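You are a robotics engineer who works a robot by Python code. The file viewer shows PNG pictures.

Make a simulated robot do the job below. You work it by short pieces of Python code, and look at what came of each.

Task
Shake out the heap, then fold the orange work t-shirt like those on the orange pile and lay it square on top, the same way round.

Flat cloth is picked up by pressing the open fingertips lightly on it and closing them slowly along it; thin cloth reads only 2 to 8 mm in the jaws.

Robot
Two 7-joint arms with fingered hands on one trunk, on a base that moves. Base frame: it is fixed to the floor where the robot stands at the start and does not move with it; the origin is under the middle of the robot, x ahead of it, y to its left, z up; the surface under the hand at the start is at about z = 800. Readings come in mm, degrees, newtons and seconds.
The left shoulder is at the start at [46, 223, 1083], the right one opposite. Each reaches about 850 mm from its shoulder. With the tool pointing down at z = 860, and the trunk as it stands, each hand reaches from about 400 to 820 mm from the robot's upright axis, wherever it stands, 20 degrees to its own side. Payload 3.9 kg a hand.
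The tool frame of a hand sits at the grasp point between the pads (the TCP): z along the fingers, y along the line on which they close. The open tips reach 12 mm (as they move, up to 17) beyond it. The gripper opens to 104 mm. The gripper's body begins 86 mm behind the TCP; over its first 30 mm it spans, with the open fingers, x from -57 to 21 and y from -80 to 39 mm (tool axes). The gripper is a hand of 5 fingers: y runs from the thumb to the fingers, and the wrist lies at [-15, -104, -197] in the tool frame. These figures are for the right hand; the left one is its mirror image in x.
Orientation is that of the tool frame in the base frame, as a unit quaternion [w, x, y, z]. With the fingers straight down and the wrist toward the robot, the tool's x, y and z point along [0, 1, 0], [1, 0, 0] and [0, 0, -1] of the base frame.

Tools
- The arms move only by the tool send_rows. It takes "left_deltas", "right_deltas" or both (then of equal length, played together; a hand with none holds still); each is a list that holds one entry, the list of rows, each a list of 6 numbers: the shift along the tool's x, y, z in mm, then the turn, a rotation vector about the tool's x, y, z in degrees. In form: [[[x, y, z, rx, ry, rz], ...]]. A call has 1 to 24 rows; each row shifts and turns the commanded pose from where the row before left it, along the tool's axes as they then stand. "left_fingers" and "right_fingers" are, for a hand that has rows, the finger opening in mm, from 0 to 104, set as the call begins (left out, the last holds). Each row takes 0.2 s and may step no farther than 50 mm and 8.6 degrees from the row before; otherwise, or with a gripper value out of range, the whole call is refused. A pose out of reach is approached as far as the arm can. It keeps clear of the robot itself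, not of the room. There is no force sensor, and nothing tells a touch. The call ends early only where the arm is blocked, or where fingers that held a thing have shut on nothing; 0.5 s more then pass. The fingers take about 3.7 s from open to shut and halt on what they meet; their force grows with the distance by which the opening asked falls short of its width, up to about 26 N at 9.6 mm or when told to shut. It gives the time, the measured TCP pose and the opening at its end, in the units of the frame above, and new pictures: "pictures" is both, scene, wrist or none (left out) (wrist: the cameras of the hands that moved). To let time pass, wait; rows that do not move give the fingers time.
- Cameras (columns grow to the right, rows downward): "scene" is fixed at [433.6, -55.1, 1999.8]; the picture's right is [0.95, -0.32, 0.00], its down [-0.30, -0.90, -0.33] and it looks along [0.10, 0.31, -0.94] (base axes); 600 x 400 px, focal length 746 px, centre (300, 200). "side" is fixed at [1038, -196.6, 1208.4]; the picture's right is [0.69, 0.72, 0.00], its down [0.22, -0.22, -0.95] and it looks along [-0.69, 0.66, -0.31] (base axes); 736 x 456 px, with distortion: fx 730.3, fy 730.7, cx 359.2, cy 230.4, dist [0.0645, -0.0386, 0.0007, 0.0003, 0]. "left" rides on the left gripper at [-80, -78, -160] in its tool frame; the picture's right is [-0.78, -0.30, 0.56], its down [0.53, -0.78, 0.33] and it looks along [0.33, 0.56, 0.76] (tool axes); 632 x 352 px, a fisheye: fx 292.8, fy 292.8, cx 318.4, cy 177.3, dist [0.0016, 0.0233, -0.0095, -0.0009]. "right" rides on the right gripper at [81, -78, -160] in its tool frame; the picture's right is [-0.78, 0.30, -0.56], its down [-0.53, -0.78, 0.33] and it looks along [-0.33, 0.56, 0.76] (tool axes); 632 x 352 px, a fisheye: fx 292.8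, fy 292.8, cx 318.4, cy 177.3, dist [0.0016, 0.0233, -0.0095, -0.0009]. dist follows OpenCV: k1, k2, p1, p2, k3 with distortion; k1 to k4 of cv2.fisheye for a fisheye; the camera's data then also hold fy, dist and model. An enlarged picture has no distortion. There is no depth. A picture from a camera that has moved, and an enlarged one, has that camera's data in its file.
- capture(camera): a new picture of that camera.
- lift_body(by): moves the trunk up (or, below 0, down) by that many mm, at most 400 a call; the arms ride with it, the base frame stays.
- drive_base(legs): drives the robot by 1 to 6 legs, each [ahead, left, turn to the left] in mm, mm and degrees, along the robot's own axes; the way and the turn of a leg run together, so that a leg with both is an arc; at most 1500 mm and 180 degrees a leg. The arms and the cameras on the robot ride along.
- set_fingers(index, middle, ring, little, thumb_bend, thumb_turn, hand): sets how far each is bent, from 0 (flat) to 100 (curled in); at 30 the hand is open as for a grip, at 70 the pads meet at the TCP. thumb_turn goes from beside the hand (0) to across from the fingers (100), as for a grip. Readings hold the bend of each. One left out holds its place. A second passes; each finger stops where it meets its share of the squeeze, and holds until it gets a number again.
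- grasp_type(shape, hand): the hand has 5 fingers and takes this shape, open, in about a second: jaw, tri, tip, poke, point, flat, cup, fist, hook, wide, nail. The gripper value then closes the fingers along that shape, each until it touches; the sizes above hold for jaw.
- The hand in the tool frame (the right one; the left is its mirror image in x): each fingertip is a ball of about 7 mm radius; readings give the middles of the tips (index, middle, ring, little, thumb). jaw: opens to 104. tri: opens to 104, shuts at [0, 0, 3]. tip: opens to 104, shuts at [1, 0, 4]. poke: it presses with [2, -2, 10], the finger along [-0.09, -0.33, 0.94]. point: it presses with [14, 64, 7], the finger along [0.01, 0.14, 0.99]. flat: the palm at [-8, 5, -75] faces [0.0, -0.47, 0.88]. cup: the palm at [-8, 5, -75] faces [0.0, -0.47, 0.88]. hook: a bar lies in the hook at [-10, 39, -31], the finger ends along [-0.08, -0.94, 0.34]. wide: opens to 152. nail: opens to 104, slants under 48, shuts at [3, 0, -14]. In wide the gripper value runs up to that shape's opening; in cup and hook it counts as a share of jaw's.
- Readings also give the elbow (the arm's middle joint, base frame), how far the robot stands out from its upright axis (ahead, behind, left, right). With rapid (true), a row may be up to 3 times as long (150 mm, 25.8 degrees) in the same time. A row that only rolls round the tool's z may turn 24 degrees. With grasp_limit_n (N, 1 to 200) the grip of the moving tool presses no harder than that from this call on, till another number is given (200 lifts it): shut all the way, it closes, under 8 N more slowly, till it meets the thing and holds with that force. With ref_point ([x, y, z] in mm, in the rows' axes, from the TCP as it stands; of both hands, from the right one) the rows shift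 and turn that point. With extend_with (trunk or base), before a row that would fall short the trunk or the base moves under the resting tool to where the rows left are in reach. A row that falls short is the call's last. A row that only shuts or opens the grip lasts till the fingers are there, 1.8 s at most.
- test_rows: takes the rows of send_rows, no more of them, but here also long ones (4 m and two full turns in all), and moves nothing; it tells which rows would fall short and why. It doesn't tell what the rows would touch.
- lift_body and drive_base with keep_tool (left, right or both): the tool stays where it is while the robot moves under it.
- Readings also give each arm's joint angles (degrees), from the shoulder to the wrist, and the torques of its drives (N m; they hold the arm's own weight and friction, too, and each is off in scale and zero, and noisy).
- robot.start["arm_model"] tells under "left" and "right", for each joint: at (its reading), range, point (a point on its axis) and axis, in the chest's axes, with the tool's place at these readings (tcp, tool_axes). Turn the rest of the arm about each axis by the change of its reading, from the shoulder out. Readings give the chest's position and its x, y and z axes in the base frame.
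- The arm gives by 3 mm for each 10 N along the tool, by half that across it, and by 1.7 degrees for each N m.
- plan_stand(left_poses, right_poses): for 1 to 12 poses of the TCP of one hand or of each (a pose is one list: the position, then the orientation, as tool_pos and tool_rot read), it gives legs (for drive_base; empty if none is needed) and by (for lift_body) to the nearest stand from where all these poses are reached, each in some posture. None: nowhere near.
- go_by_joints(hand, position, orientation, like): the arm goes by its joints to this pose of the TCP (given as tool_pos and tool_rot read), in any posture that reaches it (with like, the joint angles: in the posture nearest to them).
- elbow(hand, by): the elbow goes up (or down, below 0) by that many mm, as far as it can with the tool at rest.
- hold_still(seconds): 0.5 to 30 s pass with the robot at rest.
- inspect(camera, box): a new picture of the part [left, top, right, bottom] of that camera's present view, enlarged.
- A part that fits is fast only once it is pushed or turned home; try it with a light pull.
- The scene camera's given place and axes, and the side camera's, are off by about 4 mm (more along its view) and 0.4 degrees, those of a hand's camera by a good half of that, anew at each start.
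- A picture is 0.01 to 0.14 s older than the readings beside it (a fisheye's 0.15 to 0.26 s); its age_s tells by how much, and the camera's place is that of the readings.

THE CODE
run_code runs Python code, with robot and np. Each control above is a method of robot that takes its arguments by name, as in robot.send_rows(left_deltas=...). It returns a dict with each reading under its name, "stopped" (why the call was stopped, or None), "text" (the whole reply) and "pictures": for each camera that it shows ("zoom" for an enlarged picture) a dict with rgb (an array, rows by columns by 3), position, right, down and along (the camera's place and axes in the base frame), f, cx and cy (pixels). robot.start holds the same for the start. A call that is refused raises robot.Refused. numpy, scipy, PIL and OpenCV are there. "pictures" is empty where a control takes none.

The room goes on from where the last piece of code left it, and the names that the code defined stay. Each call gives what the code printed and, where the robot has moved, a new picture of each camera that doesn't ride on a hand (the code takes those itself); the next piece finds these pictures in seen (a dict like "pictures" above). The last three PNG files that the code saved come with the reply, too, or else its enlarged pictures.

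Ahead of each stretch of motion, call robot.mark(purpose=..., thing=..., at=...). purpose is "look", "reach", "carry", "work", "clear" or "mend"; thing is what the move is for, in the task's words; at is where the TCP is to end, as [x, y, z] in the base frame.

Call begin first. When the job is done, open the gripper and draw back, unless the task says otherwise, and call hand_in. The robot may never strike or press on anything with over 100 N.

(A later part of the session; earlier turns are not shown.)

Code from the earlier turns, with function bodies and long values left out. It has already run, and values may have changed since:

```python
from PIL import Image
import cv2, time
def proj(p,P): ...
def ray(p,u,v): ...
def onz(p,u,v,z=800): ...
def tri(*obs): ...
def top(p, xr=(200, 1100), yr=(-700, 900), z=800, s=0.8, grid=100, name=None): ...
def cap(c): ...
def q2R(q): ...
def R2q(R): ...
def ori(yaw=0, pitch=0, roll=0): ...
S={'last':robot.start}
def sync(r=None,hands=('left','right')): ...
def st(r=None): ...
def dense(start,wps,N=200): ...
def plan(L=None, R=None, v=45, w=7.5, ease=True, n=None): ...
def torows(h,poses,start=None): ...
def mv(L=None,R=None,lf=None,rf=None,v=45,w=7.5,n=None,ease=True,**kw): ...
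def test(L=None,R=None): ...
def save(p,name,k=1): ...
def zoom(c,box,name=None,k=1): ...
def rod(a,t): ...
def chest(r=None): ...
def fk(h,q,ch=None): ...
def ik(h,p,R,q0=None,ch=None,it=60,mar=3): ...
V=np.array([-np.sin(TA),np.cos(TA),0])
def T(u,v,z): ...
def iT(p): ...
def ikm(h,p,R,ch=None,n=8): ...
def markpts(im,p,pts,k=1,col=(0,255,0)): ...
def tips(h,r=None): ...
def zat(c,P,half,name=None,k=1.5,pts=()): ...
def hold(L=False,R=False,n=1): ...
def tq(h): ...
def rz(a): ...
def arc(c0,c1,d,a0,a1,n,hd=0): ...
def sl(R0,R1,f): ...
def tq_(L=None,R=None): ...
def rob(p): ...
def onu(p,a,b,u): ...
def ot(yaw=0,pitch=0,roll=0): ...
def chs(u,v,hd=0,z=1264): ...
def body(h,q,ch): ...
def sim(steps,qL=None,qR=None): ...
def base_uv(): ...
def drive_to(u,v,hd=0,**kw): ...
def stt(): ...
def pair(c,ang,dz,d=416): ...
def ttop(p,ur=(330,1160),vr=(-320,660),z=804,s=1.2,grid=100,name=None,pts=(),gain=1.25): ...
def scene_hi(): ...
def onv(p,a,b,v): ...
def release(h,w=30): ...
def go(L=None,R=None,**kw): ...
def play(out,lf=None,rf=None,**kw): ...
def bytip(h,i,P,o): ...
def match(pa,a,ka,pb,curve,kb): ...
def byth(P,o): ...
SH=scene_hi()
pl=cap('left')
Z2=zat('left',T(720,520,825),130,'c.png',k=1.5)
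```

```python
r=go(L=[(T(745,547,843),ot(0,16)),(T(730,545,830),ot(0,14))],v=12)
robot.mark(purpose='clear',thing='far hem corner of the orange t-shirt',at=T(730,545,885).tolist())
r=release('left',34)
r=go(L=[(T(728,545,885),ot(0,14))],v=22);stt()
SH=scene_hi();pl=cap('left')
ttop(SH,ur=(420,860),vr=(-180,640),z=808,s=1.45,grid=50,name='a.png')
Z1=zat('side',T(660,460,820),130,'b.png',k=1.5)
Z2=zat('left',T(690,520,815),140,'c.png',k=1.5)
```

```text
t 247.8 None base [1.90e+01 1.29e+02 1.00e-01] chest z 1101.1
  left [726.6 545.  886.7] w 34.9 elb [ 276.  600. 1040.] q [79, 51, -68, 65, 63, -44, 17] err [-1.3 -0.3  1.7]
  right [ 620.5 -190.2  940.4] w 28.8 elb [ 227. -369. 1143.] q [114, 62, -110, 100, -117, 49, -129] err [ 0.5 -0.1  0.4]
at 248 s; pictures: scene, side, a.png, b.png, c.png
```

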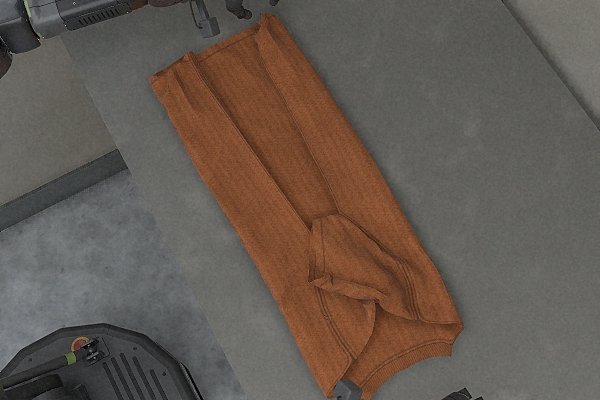

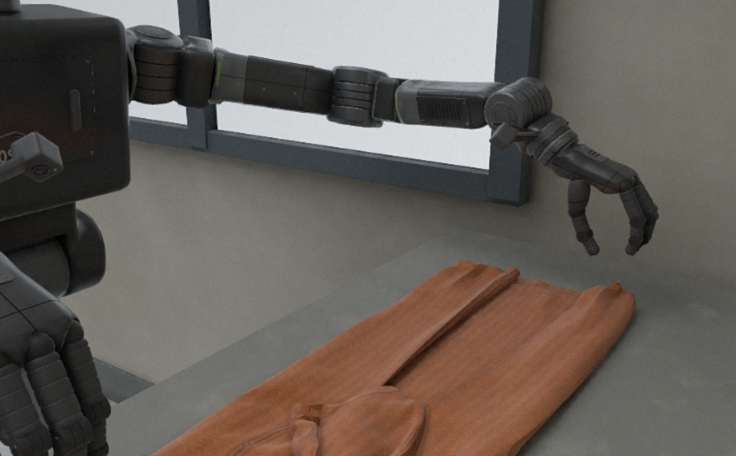

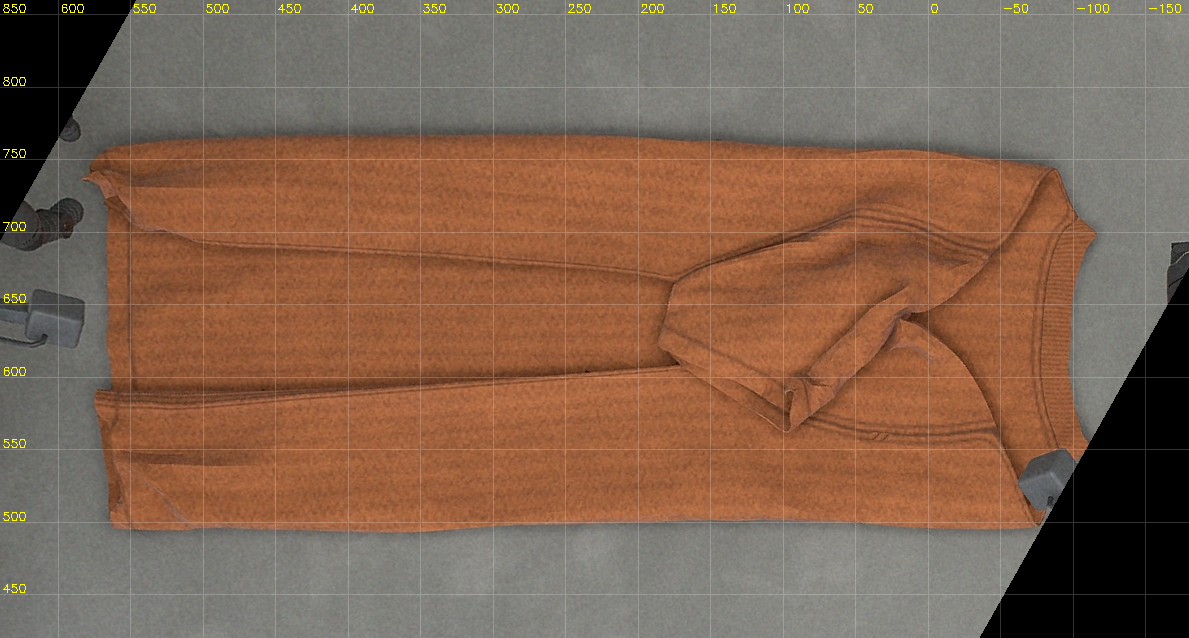

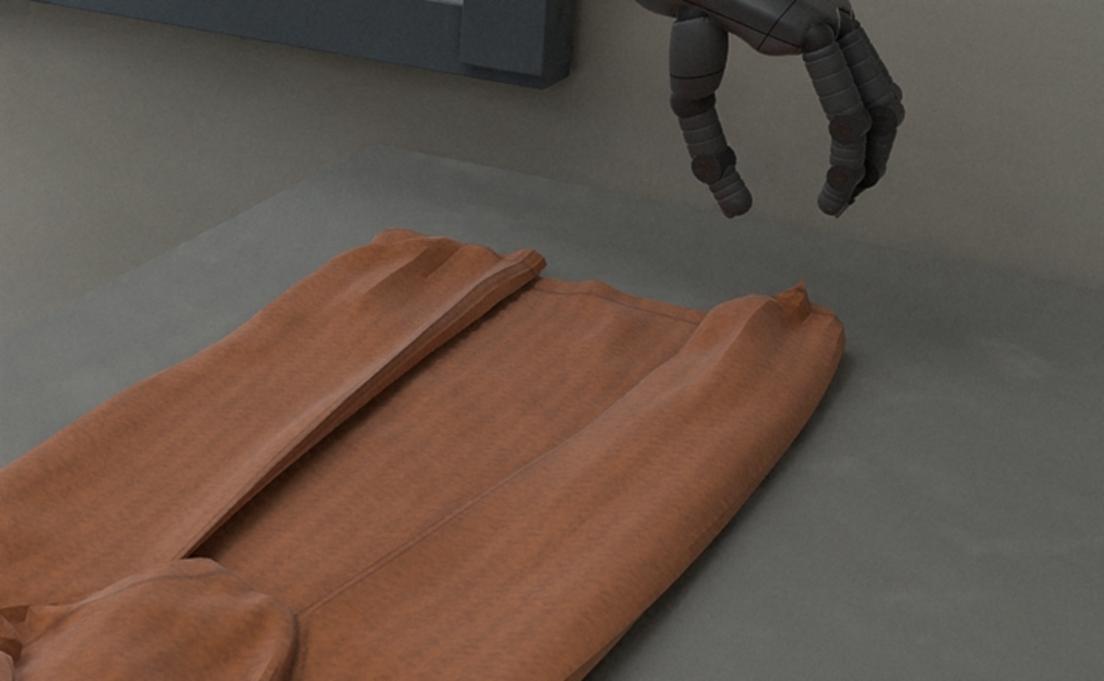

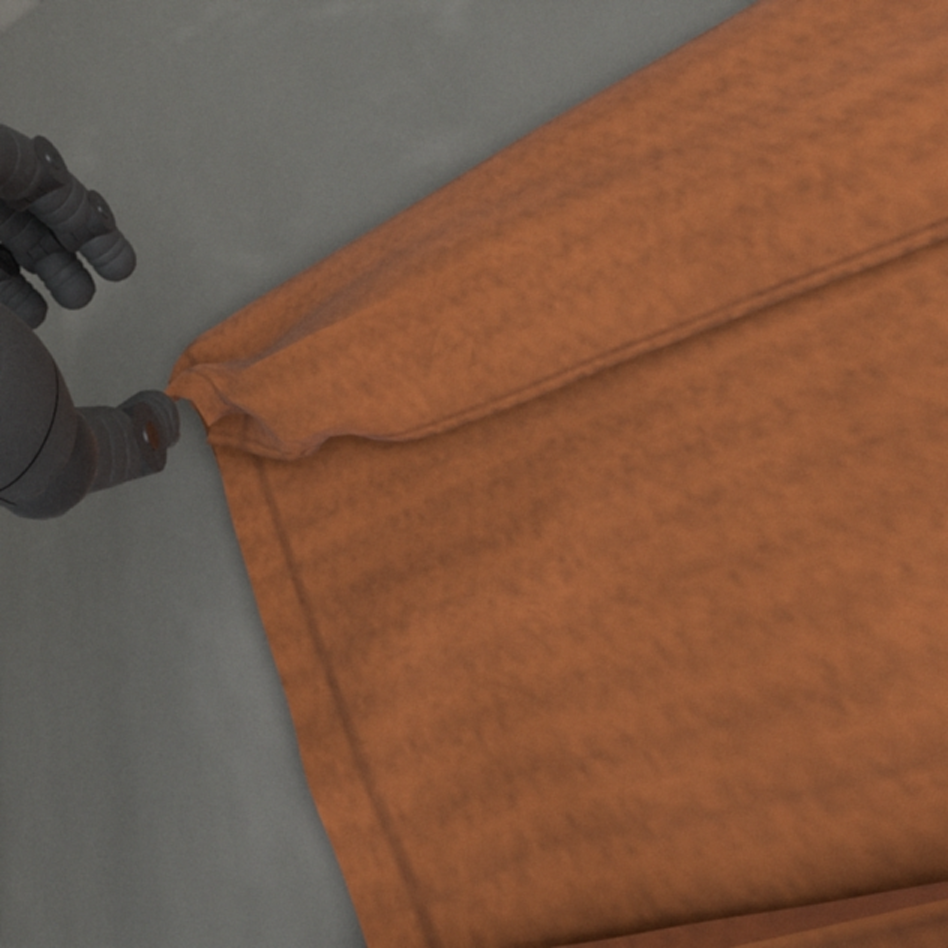

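```python
def sols(h,pose,ch):
    out=[]
    for q0 in ([75,50,-70,70,60,-45,20],[60,70,-60,100,60,-50,40],[100,30,-100,80,70,-50,20],[40,30,-30,80,50,-50,20],[90,70,-90,90,80,-60,60],[110,50,-110,90,60,-60,90]):
        q,e=ik(h,pose[0],pose[1],q0,ch,it=80)
        if e<2: out.append(q)
    return out
def gap(a,b): return (np.linalg.norm(a[:,None,:3]-b[None,:,:3],axis=2)-a[:,None,3]-b[None,:,3]).min()
def evalst(b,Lp,Rp,z=1100):
    ch=chs(*b,z);best=None
    SL,SR=sols('left',Lp,ch),sols('right',Rp,ch)
    for ql in SL:
        a=body('left',ql,ch);mv_=(a[:,:3]@V+a[:,3]).max()
        for qr in SR:
            g=gap(a,body('right',qr,ch));sc=min(g,60)-max(0,mv_-740)
            if best is None or sc>best[0]: best=(sc,round(g),round(mv_),ql.round().astype(int).tolist(),qr.round().astype(int).tolist())
    return best[1:] if best else (len(SL),len(SR))
for b in [(130,230,25),(130,260,35),(160,200,35),(160,280,20),(160,300,40)]:
    for yl in (-90,-45,90):
        print(b,yl,evalst(b,(T(522,548,812),ot(yl)),(T(738,548,812),ot(90))))
```

```text
(130, 230, 25) -90 (6, 0)
(130, 230, 25) -45 (6, 0)
(130, 230, 25) 90 (5, 0)
(130, 260, 35) -90 (99, 740, [68, 13, -55, 70, 90, -96, -75], [80, 23, -72, 54, 90, -57, -32])
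(130, 260, 35) -45 (107, 764, [59, 23, -52, 94, 72, -76, -27], [80, 23, -72, 54, 90, -57, -32])
(130, 260, 35) 90 (14, 720, [90, 5, -97, 89, 59, -110, 137], [92, 24, -99, 54, 113, -46, -34])
(160, 200, 35) -90 (99, 734, [78, 26, -74, 71, 109, -87, -83], [82, 13, -73, 47, 87, -56, -29])
(160, 200, 35) -45 (107, 726, [57, 31, -48, 94, 77, -78, -34], [82, 13, -73, 47, 87, -56, -29])
(160, 200, 35) 90 (14, 707, [89, 16, -96, 97, 55, -109, 134], [88, 14, -89, 47, 102, -50, -30])
(160, 280, 20) -90 (99, 809, [55, 37, -46, 97, 92, -91, -62], [82, 2, -74, 42, 91, -59, -39])
(160, 280, 20) -45 (107, 826, [45, 45, -42, 116, 70, -74, -14], [82, 2, -74, 42, 91, -59, -39])
(160, 280, 20) 90 (14, 766, [98, 22, -107, 110, 72, -108, 158], [75, -1, -52, 42, 70, -67, -40])
(160, 300, 40) -90 (99, 769, [66, 9, -58, 77, 90, -94, -70], [77, 42, -73, 79, 86, -55, -19])
(160, 300, 40) -45 (107, 788, [58, 18, -56, 99, 68, -77, -21], [77, 42, -73, 79, 86, -55, -19])
(160, 300, 40) 90 (14, 734, [96, -4, -105, 92, 69, -106, 146], [60, 33, -42, 79, 68, -71, -23])
at 248 s; pictures: none, as the robot has not moved
```

```python
PA=np.array([np.cos(np.radians(72)),np.sin(np.radians(72))]);PB=np.array([PA[1],-PA[0]]);PC=np.array([677.5,-336])
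def pp(s,z,half=105,yl=-108,yr=72):
    c=PC+PA*s
    return (T(*(c-PB*half),z),ot(yl)),(T(*(c+PB*half),z),ot(yr))
for b in [(130,-520,17),(60,-520,10),(60,-480,0),(100,-550,0),(100,-450,-10)]:
    for z in (1100,1200):
        print(b,z,'start',evalst(b,*pp(-300,1185),z=z))
        print('      end',evalst(b,*pp(0,860),z=z))
```

```text
(130, -520, 17) 1100 start (95, -212, [116, -9, -58, 67, 122, -93, -34], [112, 51, -57, 77, 106, -101, -18])
      end (94, -26, [82, 27, -72, 74, 111, -90, -78], [85, 16, -73, 54, 86, -60, -23])
(130, -520, 17) 1200 start (95, -189, [101, -4, -66, 77, 117, -85, -37], [97, 58, -62, 87, 105, -88, -21])
      end (95, -59, [71, 21, -76, 61, 107, -84, -91], [75, 7, -73, 33, 91, -52, -40])
(60, -520, 10) 1100 start (94, -235, [117, -7, -60, 53, 119, -98, -42], [116, 30, -62, 45, 101, -100, -37])
      end (6, 0)
(60, -520, 10) 1200 start (95, -213, [101, -2, -67, 64, 116, -89, -45], [100, 36, -65, 56, 102, -90, -38])
      end (6, 0)
(60, -480, 0) 1100 start (6, 0)
      end (6, 0)
(60, -480, 0) 1200 start (95, -190, [101, 5, -66, 70, 113, -86, -36], [103, 20, -66, 34, 103, -92, -52])
      end (6, 0)
(100, -550, 0) 1100 start (95, -208, [113, 14, -59, 80, 122, -94, -26], [116, 18, -63, 45, 104, -97, -34])
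      end (6, 0)
(100, -550, 0) 1200 start (95, -182, [99, 18, -65, 89, 116, -85, -30], [101, 23, -66, 56, 103, -87, -35])
      end (6, 0)
(100, -450, -10) 1100 start (6, 0)
      end (6, 0)
(100, -450, -10) 1200 start (92, -167, [99, 15, -65, 86, 110, -82, -21], [104, 12, -66, 32, 106, -94, -56])
      end (6, 0)
at 248 s; pictures: none, as the robot has not moved
```

```python
def relp(P,yaw,bt,pitch=0,roll=0):
    b=base_uv();d=rz(b[2]-bt[2]).apply([P[0]-bt[0],P[1]-bt[1],0])
    return T(b[0]+d[0],b[1]+d[1],P[2]),ot(yaw+b[2]-bt[2],pitch,roll)
BT=(165,200,35)
Lh=relp((522,545,890),-90,BT);Rh=relp((738,545,920),90,BT)
print(iT(Lh[0]),iT(Rh[0]))
print(tq_(L=[(T(600,380,910),ot(-60,5)),Lh]))
robot.mark(purpose='reach',thing='hem of the orange t-shirt (both corners, for the half fold)',at=T(738,548,812).tolist())
r=robot.go_by_joints(hand='right',position=Rh[0].tolist(),orientation=[float(x) for x in R2q(Rh[1])],like=[85,18,-73,52,87,-58,-29]);S['last']=r;sync();stt()
print(tq_(L=[(T(600,380,910),ot(-60,5)),Lh]))
```

```text
[509.2 207.7 890. ] [686.3  84.1 920. ]
every row is in reach
t 253.6 None base [1.90e+01 1.29e+02 1.00e-01] chest z 1100.2
  left [727.1 546.5 885.9] w 34.9 elb [ 275.  602. 1042.] q [80, 51, -69, 65, 64, -44, 17] err [0. 0. 0.]
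  right [686.4  84.6 919.7] w 28.8 elb [ 381. -165. 1066.] q [90, 17, -69, 54, 87, -66, -22] err [0. 0. 0.]
every row is in reach
at 254 s; pictures: scene, side
```

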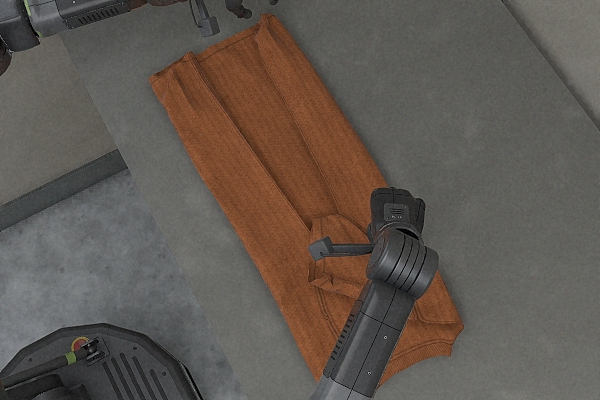

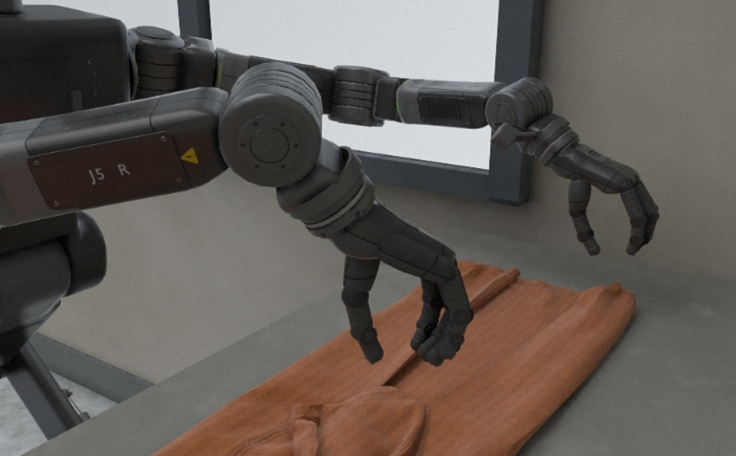

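```python
r=go(L=[(T(600,380,905),ot(-60,5)),Lh],v=45,w=8,lf=40);stt()
def sweep(bt):
    b0=np.array(base_uv());mx=[]
    for h in ('left','right'):
        a=body(h,np.array(S['last'][h+'_joint angles']),chest());P=np.array([iT(x) for x in a[:,:3]]);P[:,:2]-=b0[:2]
        m=[]
        for f in np.linspace(0,1,6):
            b=b0+(np.array(bt)-b0)*f;Q=rz(b[2]-b0[2]).apply(P);m.append(round((Q[:,1]+b[1]+a[:,3]).max()))
        print(h,m)
sweep(BT)
```

```text
t 257.4 None base [1.90e+01 1.29e+02 1.00e-01] chest z 1100.8
  left [508.6 206.3 891.1] w 39.6 elb [ 358.  485. 1033.] q [83, 26, -68, 76, 110, -93, -74] err [-0.3 -1.4  1.1]
  right [686.5  83.6 920.2] w 28.8 elb [ 381. -165. 1067.] q [90, 17, -69, 54, 87, -66, -22] err [ 0.2 -1.   0.5]
left [543, 596, 643, 684, 718, 745]
right [118, 215, 312, 407, 499, 588]
at 257 s; pictures: scene, side
```

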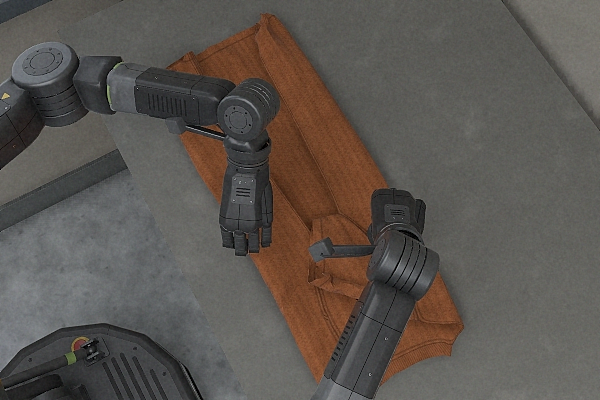

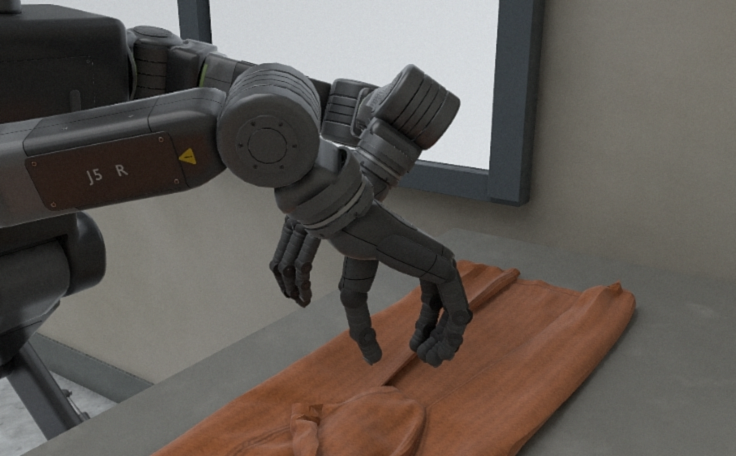

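```python
r=drive_to(165,190,34);stt()
SH=scene_hi();pl=cap('left');pr=cap('right')
ttop(SH,ur=(420,860),vr=(-180,640),z=808,s=1.45,grid=50,name='a.png')
a=ttop(pl,ur=(440,820),vr=(420,640),z=808,s=2.4,grid=20);b=ttop(pr,ur=(440,820),vr=(420,640),z=808,s=2.4,grid=20)
Image.fromarray(np.hstack([a,b])).save('b.png')
Image.fromarray(np.vstack([cv2.resize(p['rgb'],None,fx=1.6,fy=1.6,interpolation=cv2.INTER_CUBIC) for p in (pl,pr)])).save('c.png')
```

```text
base [166.6 196.9  34. ] None 260.1
t 260.1 None base [166.6 196.9  34. ] chest z 1100.8
  left [532.4 526.9 890.6] w 39.6 elb [ 252.  674. 1033.] q [83, 26, -68, 76, 110, -93, -74] err [0. 0. 0.]
  right [748.3 523.5 920.2] w 28.8 elb [ 633.  147. 1067.] q [90, 17, -69, 54, 87, -66, -22] err [0. 0. 0.]
at 260 s; pictures: scene, side, a.png, b.png, c.png
```

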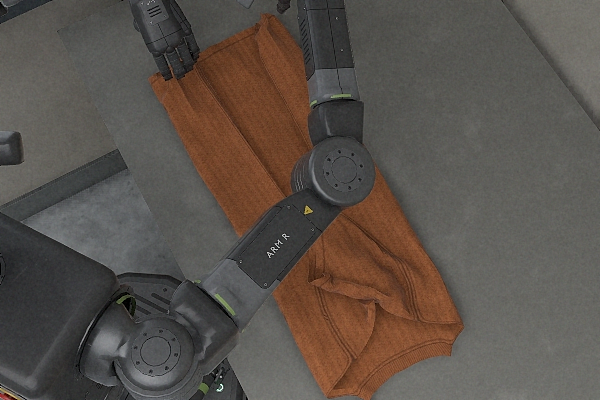

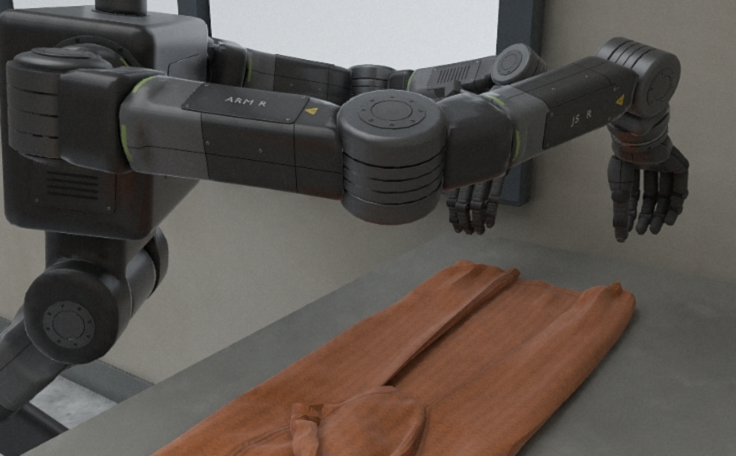

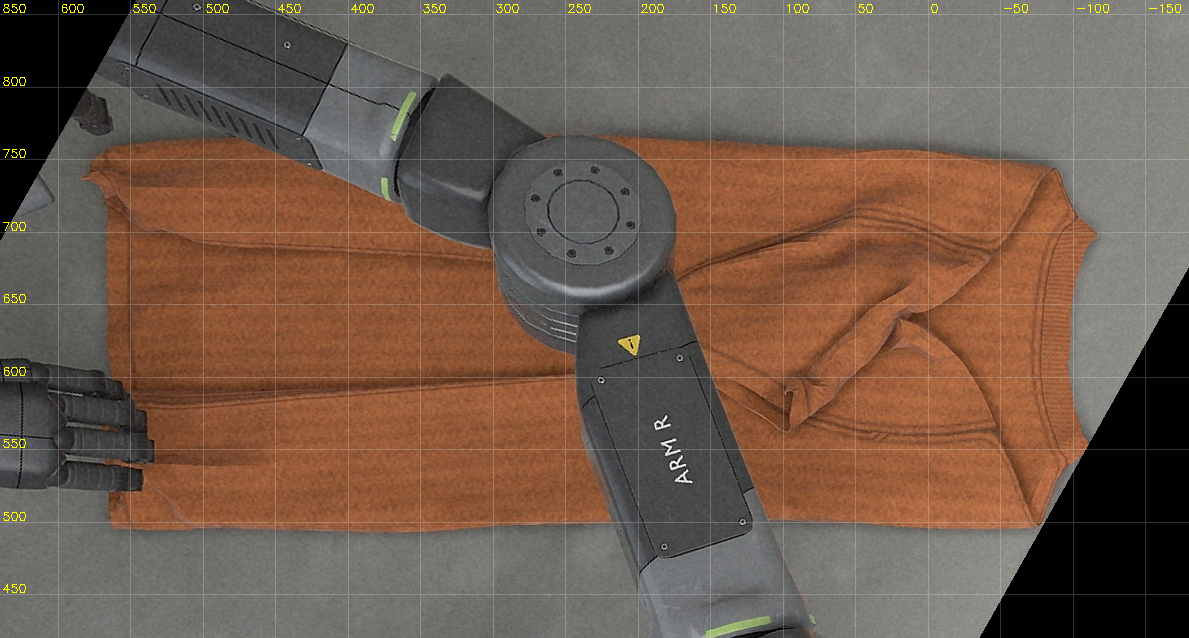

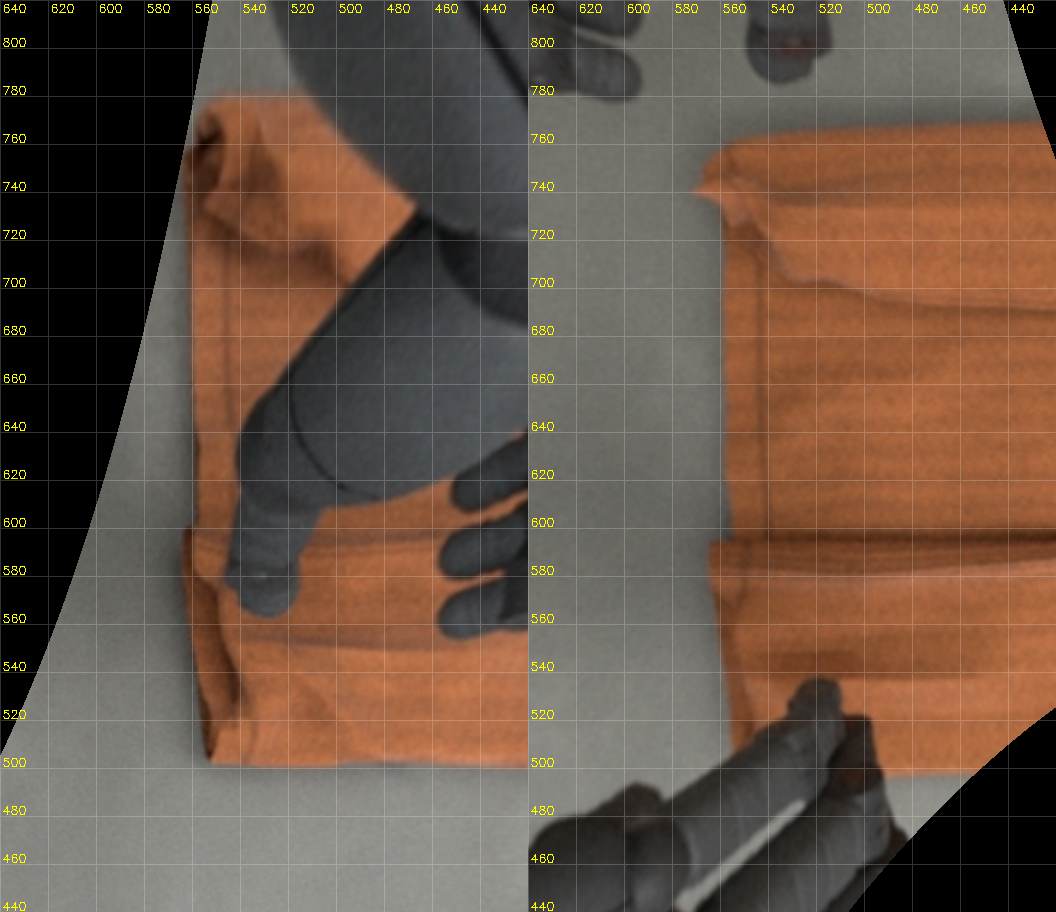

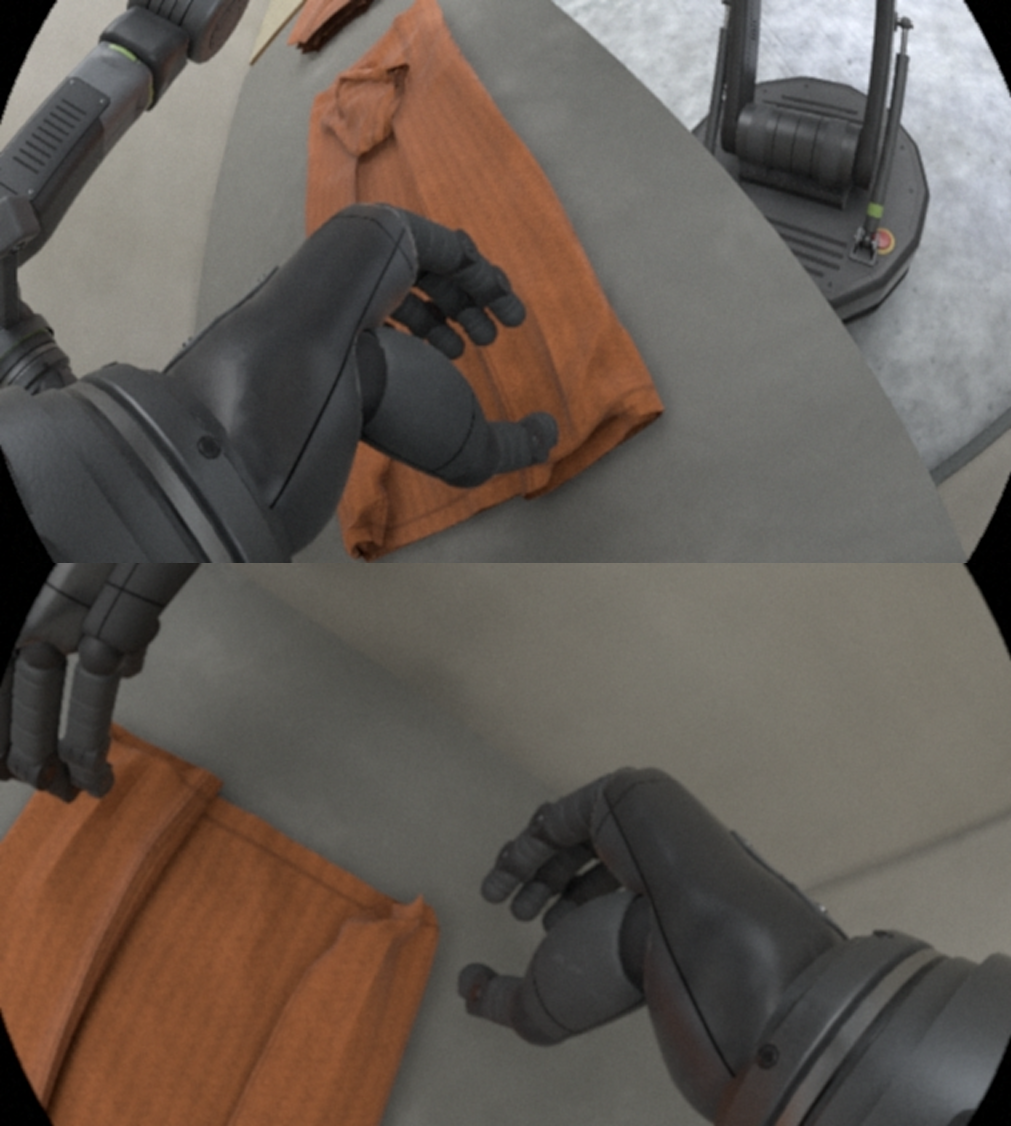

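```python
oL,oR=ot(-90,4),ot(90,-3)
robot.mark(purpose='reach',thing='hem of the orange t-shirt (both corners)',at=T(528,546,812).tolist())
r=go(L=[(T(528,546,845),oL),(T(528,546,812),oL)],R=[(T(735,550,848),oR),(T(735,550,812),oR)],v=[28,14],lf=40,rf=40);stt()
print([iT(x) for x in tips('left')]);print([iT(x) for x in tips('right')])
r=play(hold(L=True,R=True,n=1),lf=0,rf=0);stt()
robot.mark(purpose='work',thing='hem of the orange t-shirt (fold in half onto the shoulders)',at=T(528,-55,835).tolist())
r=go(L=[(T(528,532,858),ot(-90,2))],R=[(T(736,535,858),ot(90,-1))],v=16);stt()
Z1=zat('side',T(640,520,830),130,'a.png',k=1.5)
Z2=zat('left',T(540,520,840),100,'b.png',k=1.3)
Z3=zat('right',T(720,530,840),100,'c.png',k=1.3)
```

```text
t 261.8 None base [166.6 196.9  34. ] chest z 1101.0
  left [528.  546.  814.2] w 40.0 elb [238. 670. 992.] q [74, 27, -68, 70, 108, -90, -84] err [-0.  -0.   2.2]
  right [734.6 550.1 813.6] w 40.3 elb [ 607.  187. 1021.] q [82, 8, -71, 43, 83, -60, -28] err [-0.5  0.1  1.6]
[array([521.8, 518.4, 812. ]), array([538.7, 518.6, 812.2]), array([556. , 517.3, 816.4]), array([570.9, 518.4, 828.3]), array([528.2, 574. , 808.9])]
[array([728. , 577.6, 808.4]), array([745.5, 577.1, 808.1]), array([761.3, 577.1, 811.5]), array([777.6, 580.7, 824.7]), array([734.3, 522.1, 812. ])]
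t 264.6 None base [166.6 196.9  34. ] chest z 1100.8
  left [529.1 544.9 815.6] w 0.0 elb [239. 669. 992.] q [74, 27, -68, 70, 109, -90, -84] err [ 1.3 -0.9  3.6]
  right [735.1 549.6 813.9] w 0.0 elb [ 606.  187. 1022.] q [82, 8, -70, 43, 83, -60, -28] err [ 0.1 -0.3  1.9]
t 266.2 None base [166.6 196.9  34. ] chest z 1100.6
  left [527.9 531.7 858.2] w 0.0 elb [ 242.  675. 1014.] q [79, 27, -68, 75, 110, -91, -77] err [-0.1 -0.3  0.2]
  right [735.9 535.3 858.2] w 0.0 elb [ 624.  157. 1037.] q [84, 14, -71, 53, 85, -62, -23] err [-0.2  0.3  0.2]
at 266 s; pictures: scene, side, a.png, b.png, c.png
```

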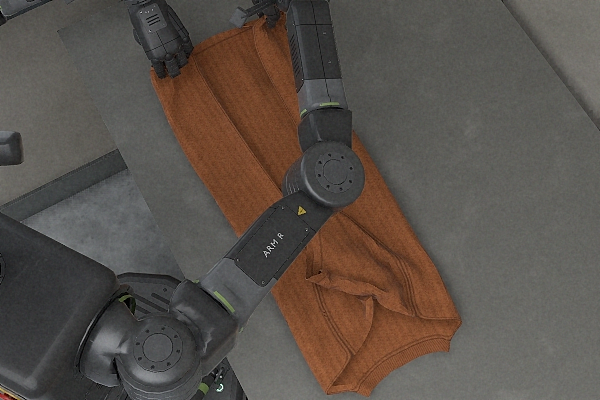

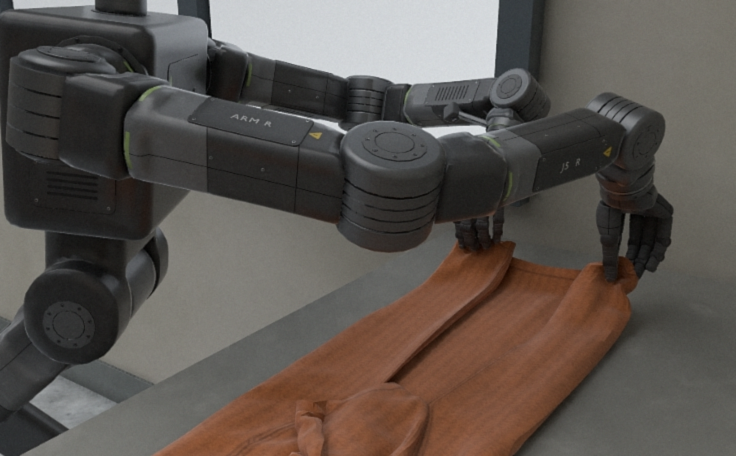

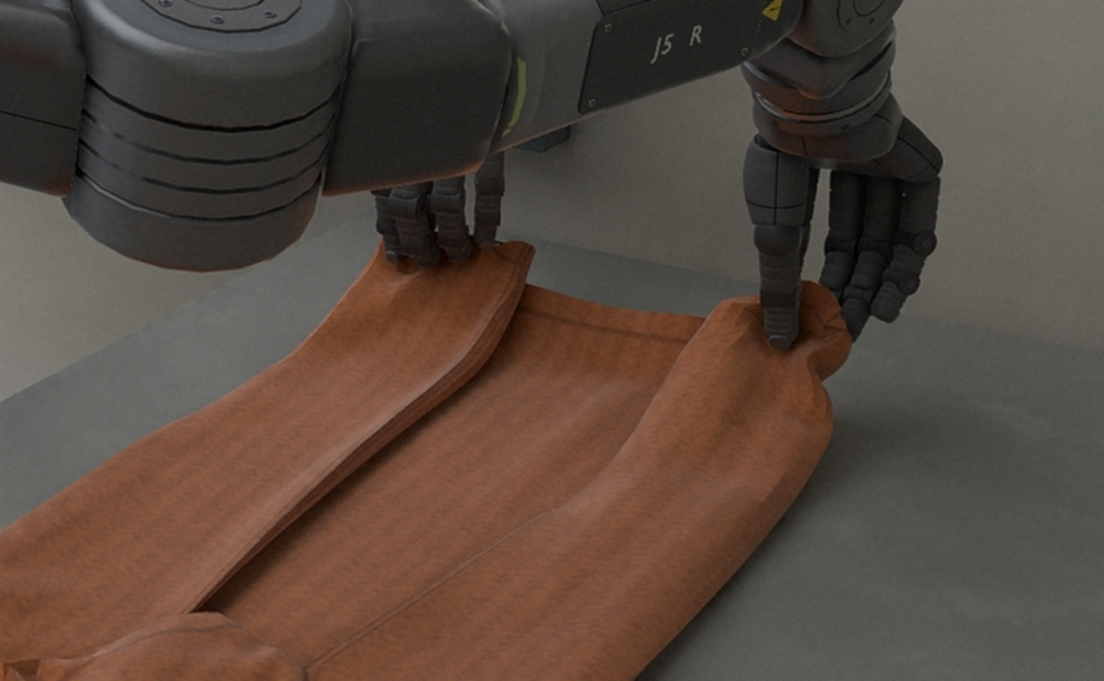

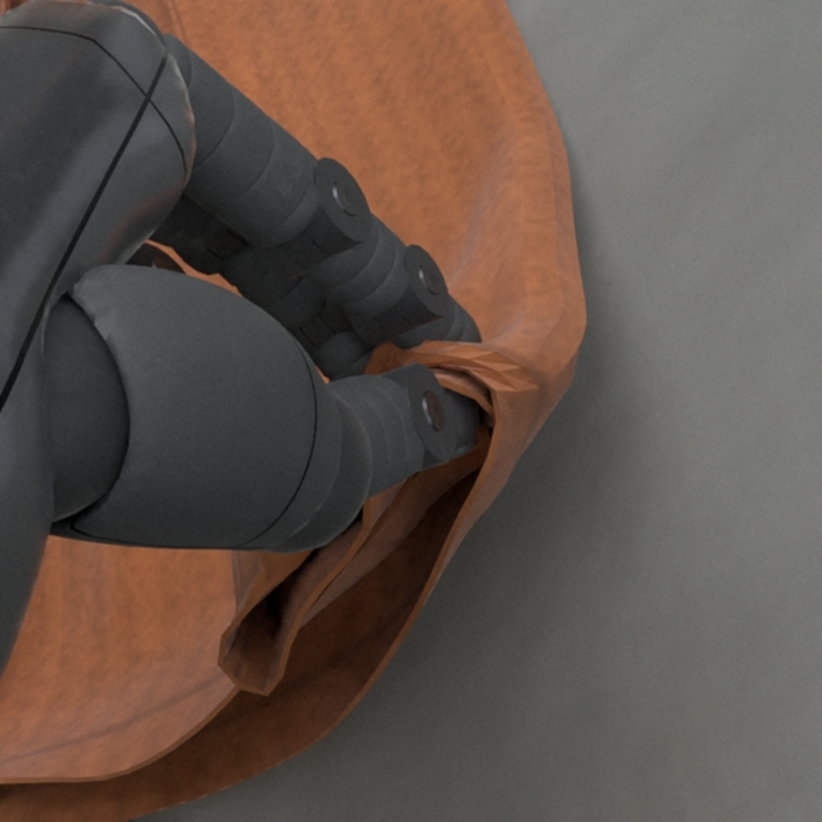

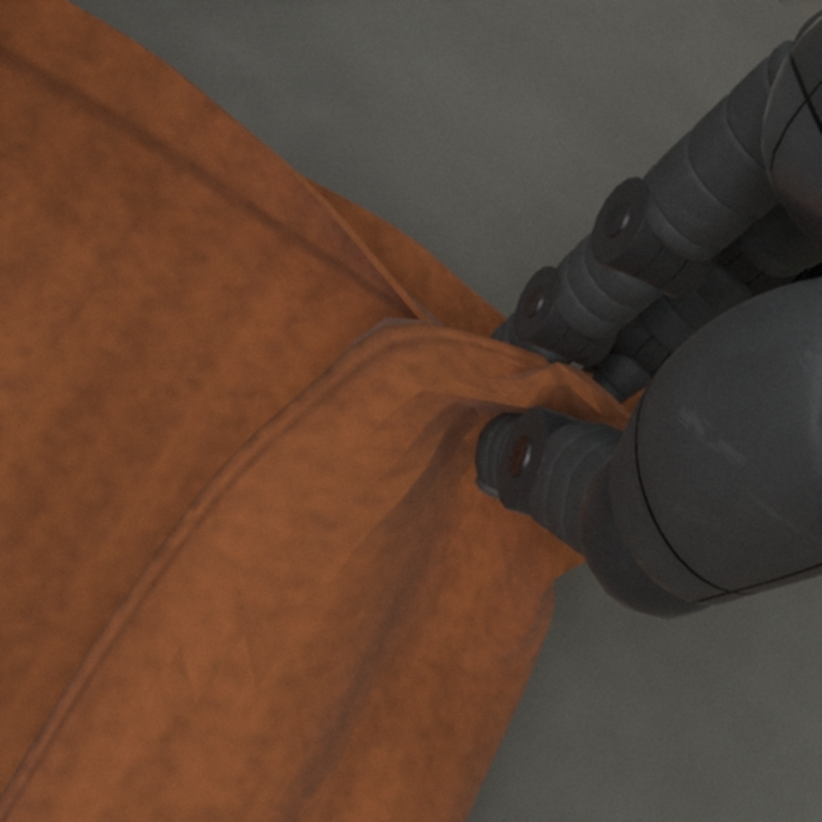

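```python
def hp(v,z,tilt=0,uL=528,uR=736): return (T(uL,v,z),ot(-90,-tilt)),(T(uR,v+3,z),ot(90,tilt))
W=[hp(470,895),hp(360,995),hp(250,1090,5),hp(215,1090,8),hp(90,975,14),hp(-20,868,20),hp(-42,840,20)]
print(test([w[0] for w in W],[w[1] for w in W]))
sim([(chest(),)+w for w in W]+[(chest(),)+hp(-68,815,0),(chest(),)+hp(0,900,0),(chest(),)+hp(230,1150,0)])
SH=scene_hi();ttop(SH,ur=(420,860),vr=(-180,640),z=808,s=1.45,grid=50,name='a.png')
```

```text
left hand would fall short: row 5, 6, 7 (row 5: the arm would meet the robot's body; short by 53.0 mm and 2.0 degrees; no clear posture reaches the last pose from here; it does with the base 0.0 mm ahead and -200.0 to the left and the trunk moved by 150.0; with extend_with the robot looks for a place from which the rows are in reach)
left fingertips at the last pose, as now bent (base frame): [[521.0, 54.0, 833.0], [538.0, 59.0, 833.0], [552.0, 65.0, 840.0], [570.0, 62.0, 850.0], [525.0, 66.0, 838.0]]
right fingertips at the last pose, as now bent (base frame): [[723.0, 103.0, 837.0], [742.0, 107.0, 836.0], [756.0, 107.0, 839.0], [772.0, 108.0, 851.0], [732.0, 89.0, 831.0]]
left hand would fall short: row 5, 6, 7 (row 5: the arm would meet the robot's body; short by 53.0 mm and 2.0 degrees; no clear posture reaches the last pose from here; it does with the base 0.0 mm ahead and -200.0 to the left and the trunk moved by 150.0; with extend_with the robot looks for a place from which the rows are in reach)
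left fingertips at the last pose, as now bent (base frame): [[521.0, 54.0, 833.0], [538.0, 59.0, 833.0], [552.0, 65.0, 840.0], [570.0, 62.0, 850.0], [525.0, 66.0, 838.0]]
right fingertips at the last pose, as now bent (base frame): [[723.0, 103.0, 837.0], [742.0, 107.0, 836.0], [756.0, 107.0, 839.0], [772.0, 108.0, 851.0], [732.0, 89.0, 831.0]]
L [82, 24, -69, 85, 109, -88, -64] 0 R [85, 27, -69, 70, 86, -65, -18] 0 gap 92 maxv 728
L [92, 13, -66, 89, 112, -87, -45] 0 R [91, 44, -64, 86, 94, -76, -15] 0 gap 92 maxv 691
L [107, -4, -65, 80, 115, -89, -32] 0 R [96, 59, -55, 91, 106, -85, -19] 0 gap 91 maxv 606
L [110, -10, -66, 77, 114, -88, -29] 0 R [93, 65, -52, 94, 110, -83, -23] 0 gap 92 maxv 574
L [114, -20, -87, 80, 114, -62, -22] 35 R [71, 94, -58, 101, 133, -64, -56] 0 gap 93 maxv 514
L [86, -20, -89, 88, 81, -57, -9] 122 R [66, 102, -81, 88, 160, -63, -98] 0 gap 78 maxv 520
L [75, -20, -89, 85, 73, -63, -7] 149 R [72, 101, -91, 84, 161, -65, -104] 0 gap 101 maxv 511
L [61, -20, -85, 76, 66, -62, -13] 170 R [67, 101, -83, 90, 136, -60, -86] 0 gap 149 maxv 493
L [88, -20, -85, 81, 87, -54, -13] 92 R [71, 99, -69, 98, 126, -67, -64] 0 gap 93 maxv 521
L [110, -8, -58, 73, 117, -91, -31] 0 R [104, 52, -52, 83, 104, -100, -18] 0 gap 92 maxv 585
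at 266 s; pictures: scene, side, a.png
```

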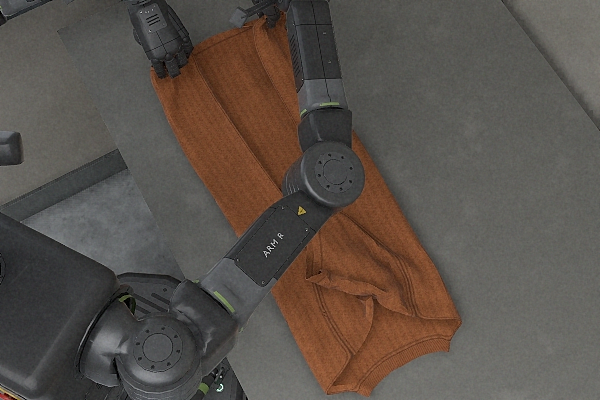

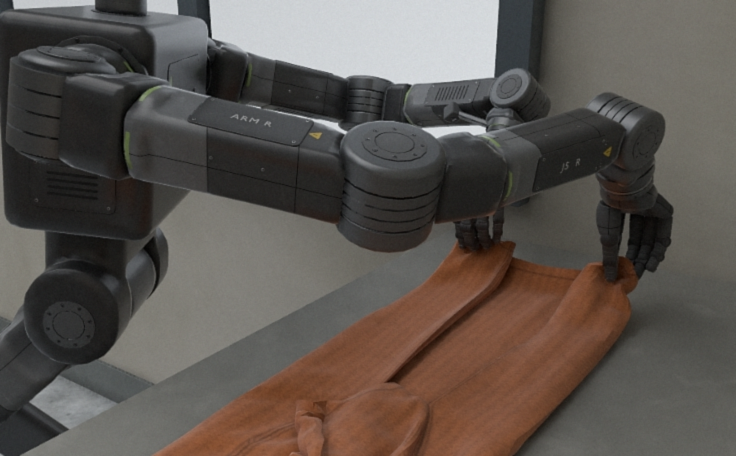

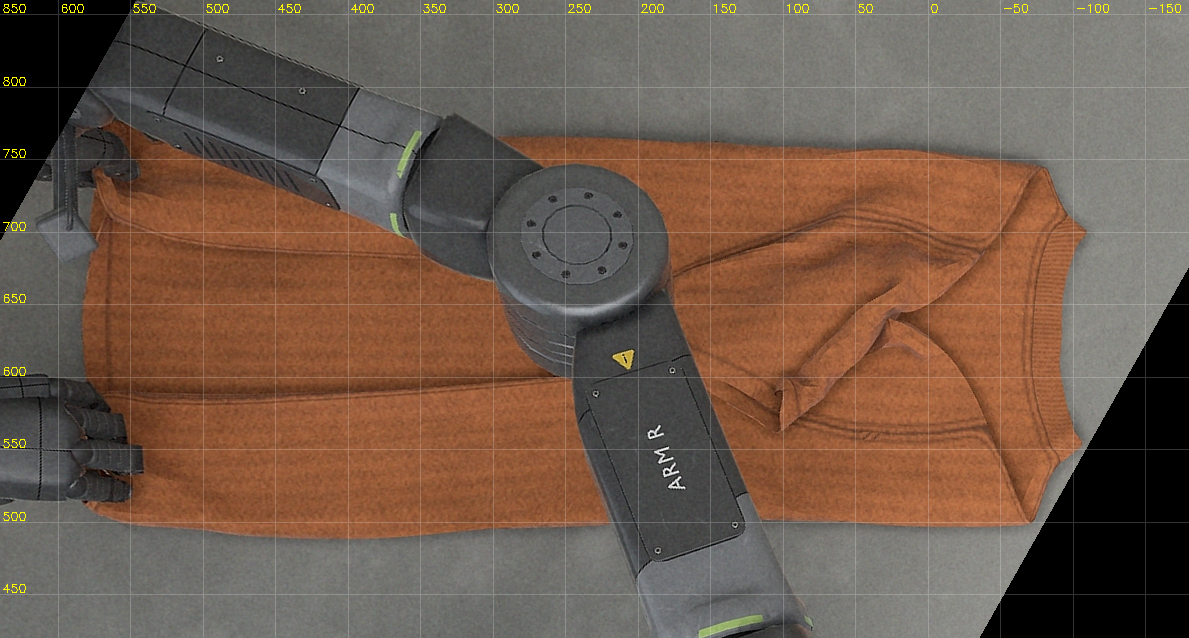

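```python
E=309
W2=[hp(215+E,1075,5),hp(90+E,975,14),hp(-20+E,868,20),hp(-42+E,840,20),hp(-68+E,815,0),hp(-60+E,1200,0)]
print(tq_([w[0] for w in W2],[w[1] for w in W2]))
sim([(chest(),)+w for w in W2])
W=[hp(470,895),hp(360,995),hp(270,1070,3),hp(215,1075,5)]
print(tq_([w[0] for w in W],[w[1] for w in W]))
```

```text
every row is in reach
L [102, 21, -63, 70, 117, -107, -62] 0 R [103, 15, -64, 50, 91, -76, -20] 0 gap 92 maxv 720
L [96, 14, -72, 90, 106, -92, -45] 0 R [81, 45, -59, 89, 93, -61, -18] 0 gap 91 maxv 692
L [90, -1, -84, 91, 93, -81, -33] 0 R [57, 64, -53, 99, 107, -44, -40] 0 gap 91 maxv 624
L [87, -4, -87, 90, 90, -79, -31] 0 R [52, 67, -52, 99, 111, -42, -47] 0 gap 91 maxv 607
L [76, 2, -82, 90, 93, -68, -42] 0 R [62, 63, -60, 98, 93, -58, -30] 0 gap 92 maxv 629
L [116, -8, -55, 65, 120, -97, -33] 0 R [111, 45, -52, 73, 102, -105, -17] 0 gap 92 maxv 578
every row is in reach
at 266 s; pictures: scene, side
```

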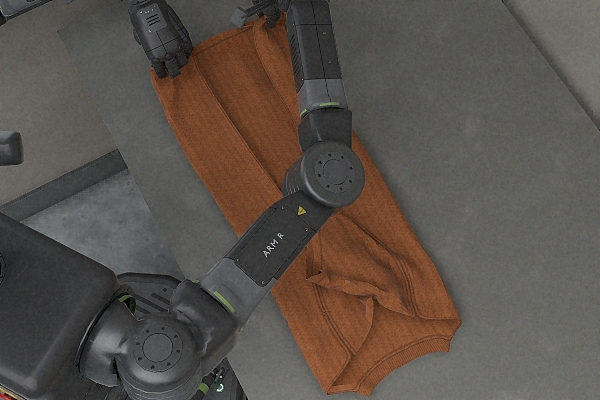

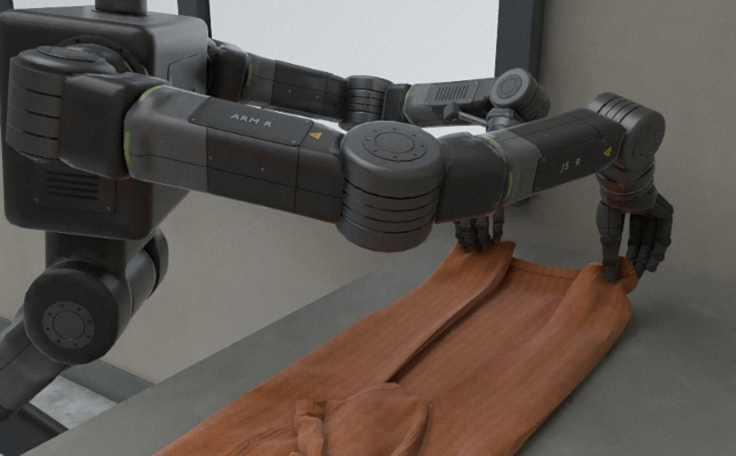

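```python
r=go([w[0] for w in W],[w[1] for w in W],v=30);stt()
Z1=zat('side',T(630,280,930),220,'a.png',k=1.5)
SH=scene_hi();ttop(SH,ur=(420,860),vr=(-180,640),z=808,s=1.45,grid=50,name='b.png')
pl=cap('left');pr=cap('right')
Image.fromarray(np.vstack([cv2.resize(p['rgb'],None,fx=1.6,fy=1.6,interpolation=cv2.INTER_CUBIC) for p in (pl,pr)])).save('c.png')
```

```text
t 270.5 None base [166.6 196.9  34. ] chest z 1100.4
  left [ 527.6  215.4 1075.3] w 0.0 elb [ 362.  534. 1198.] q [114, -5, -75, 80, 123, -78, -34] err [-0.5  0.3  0.3]
  right [ 735.4  218.1 1074.8] w 0.0 elb [ 616. -120. 1099.] q [93, 65, -54, 94, 109, -84, -22] err [-0.6 -0.  -0.2]
at 271 s; pictures: scene, side, a.png, b.png, c.png
```

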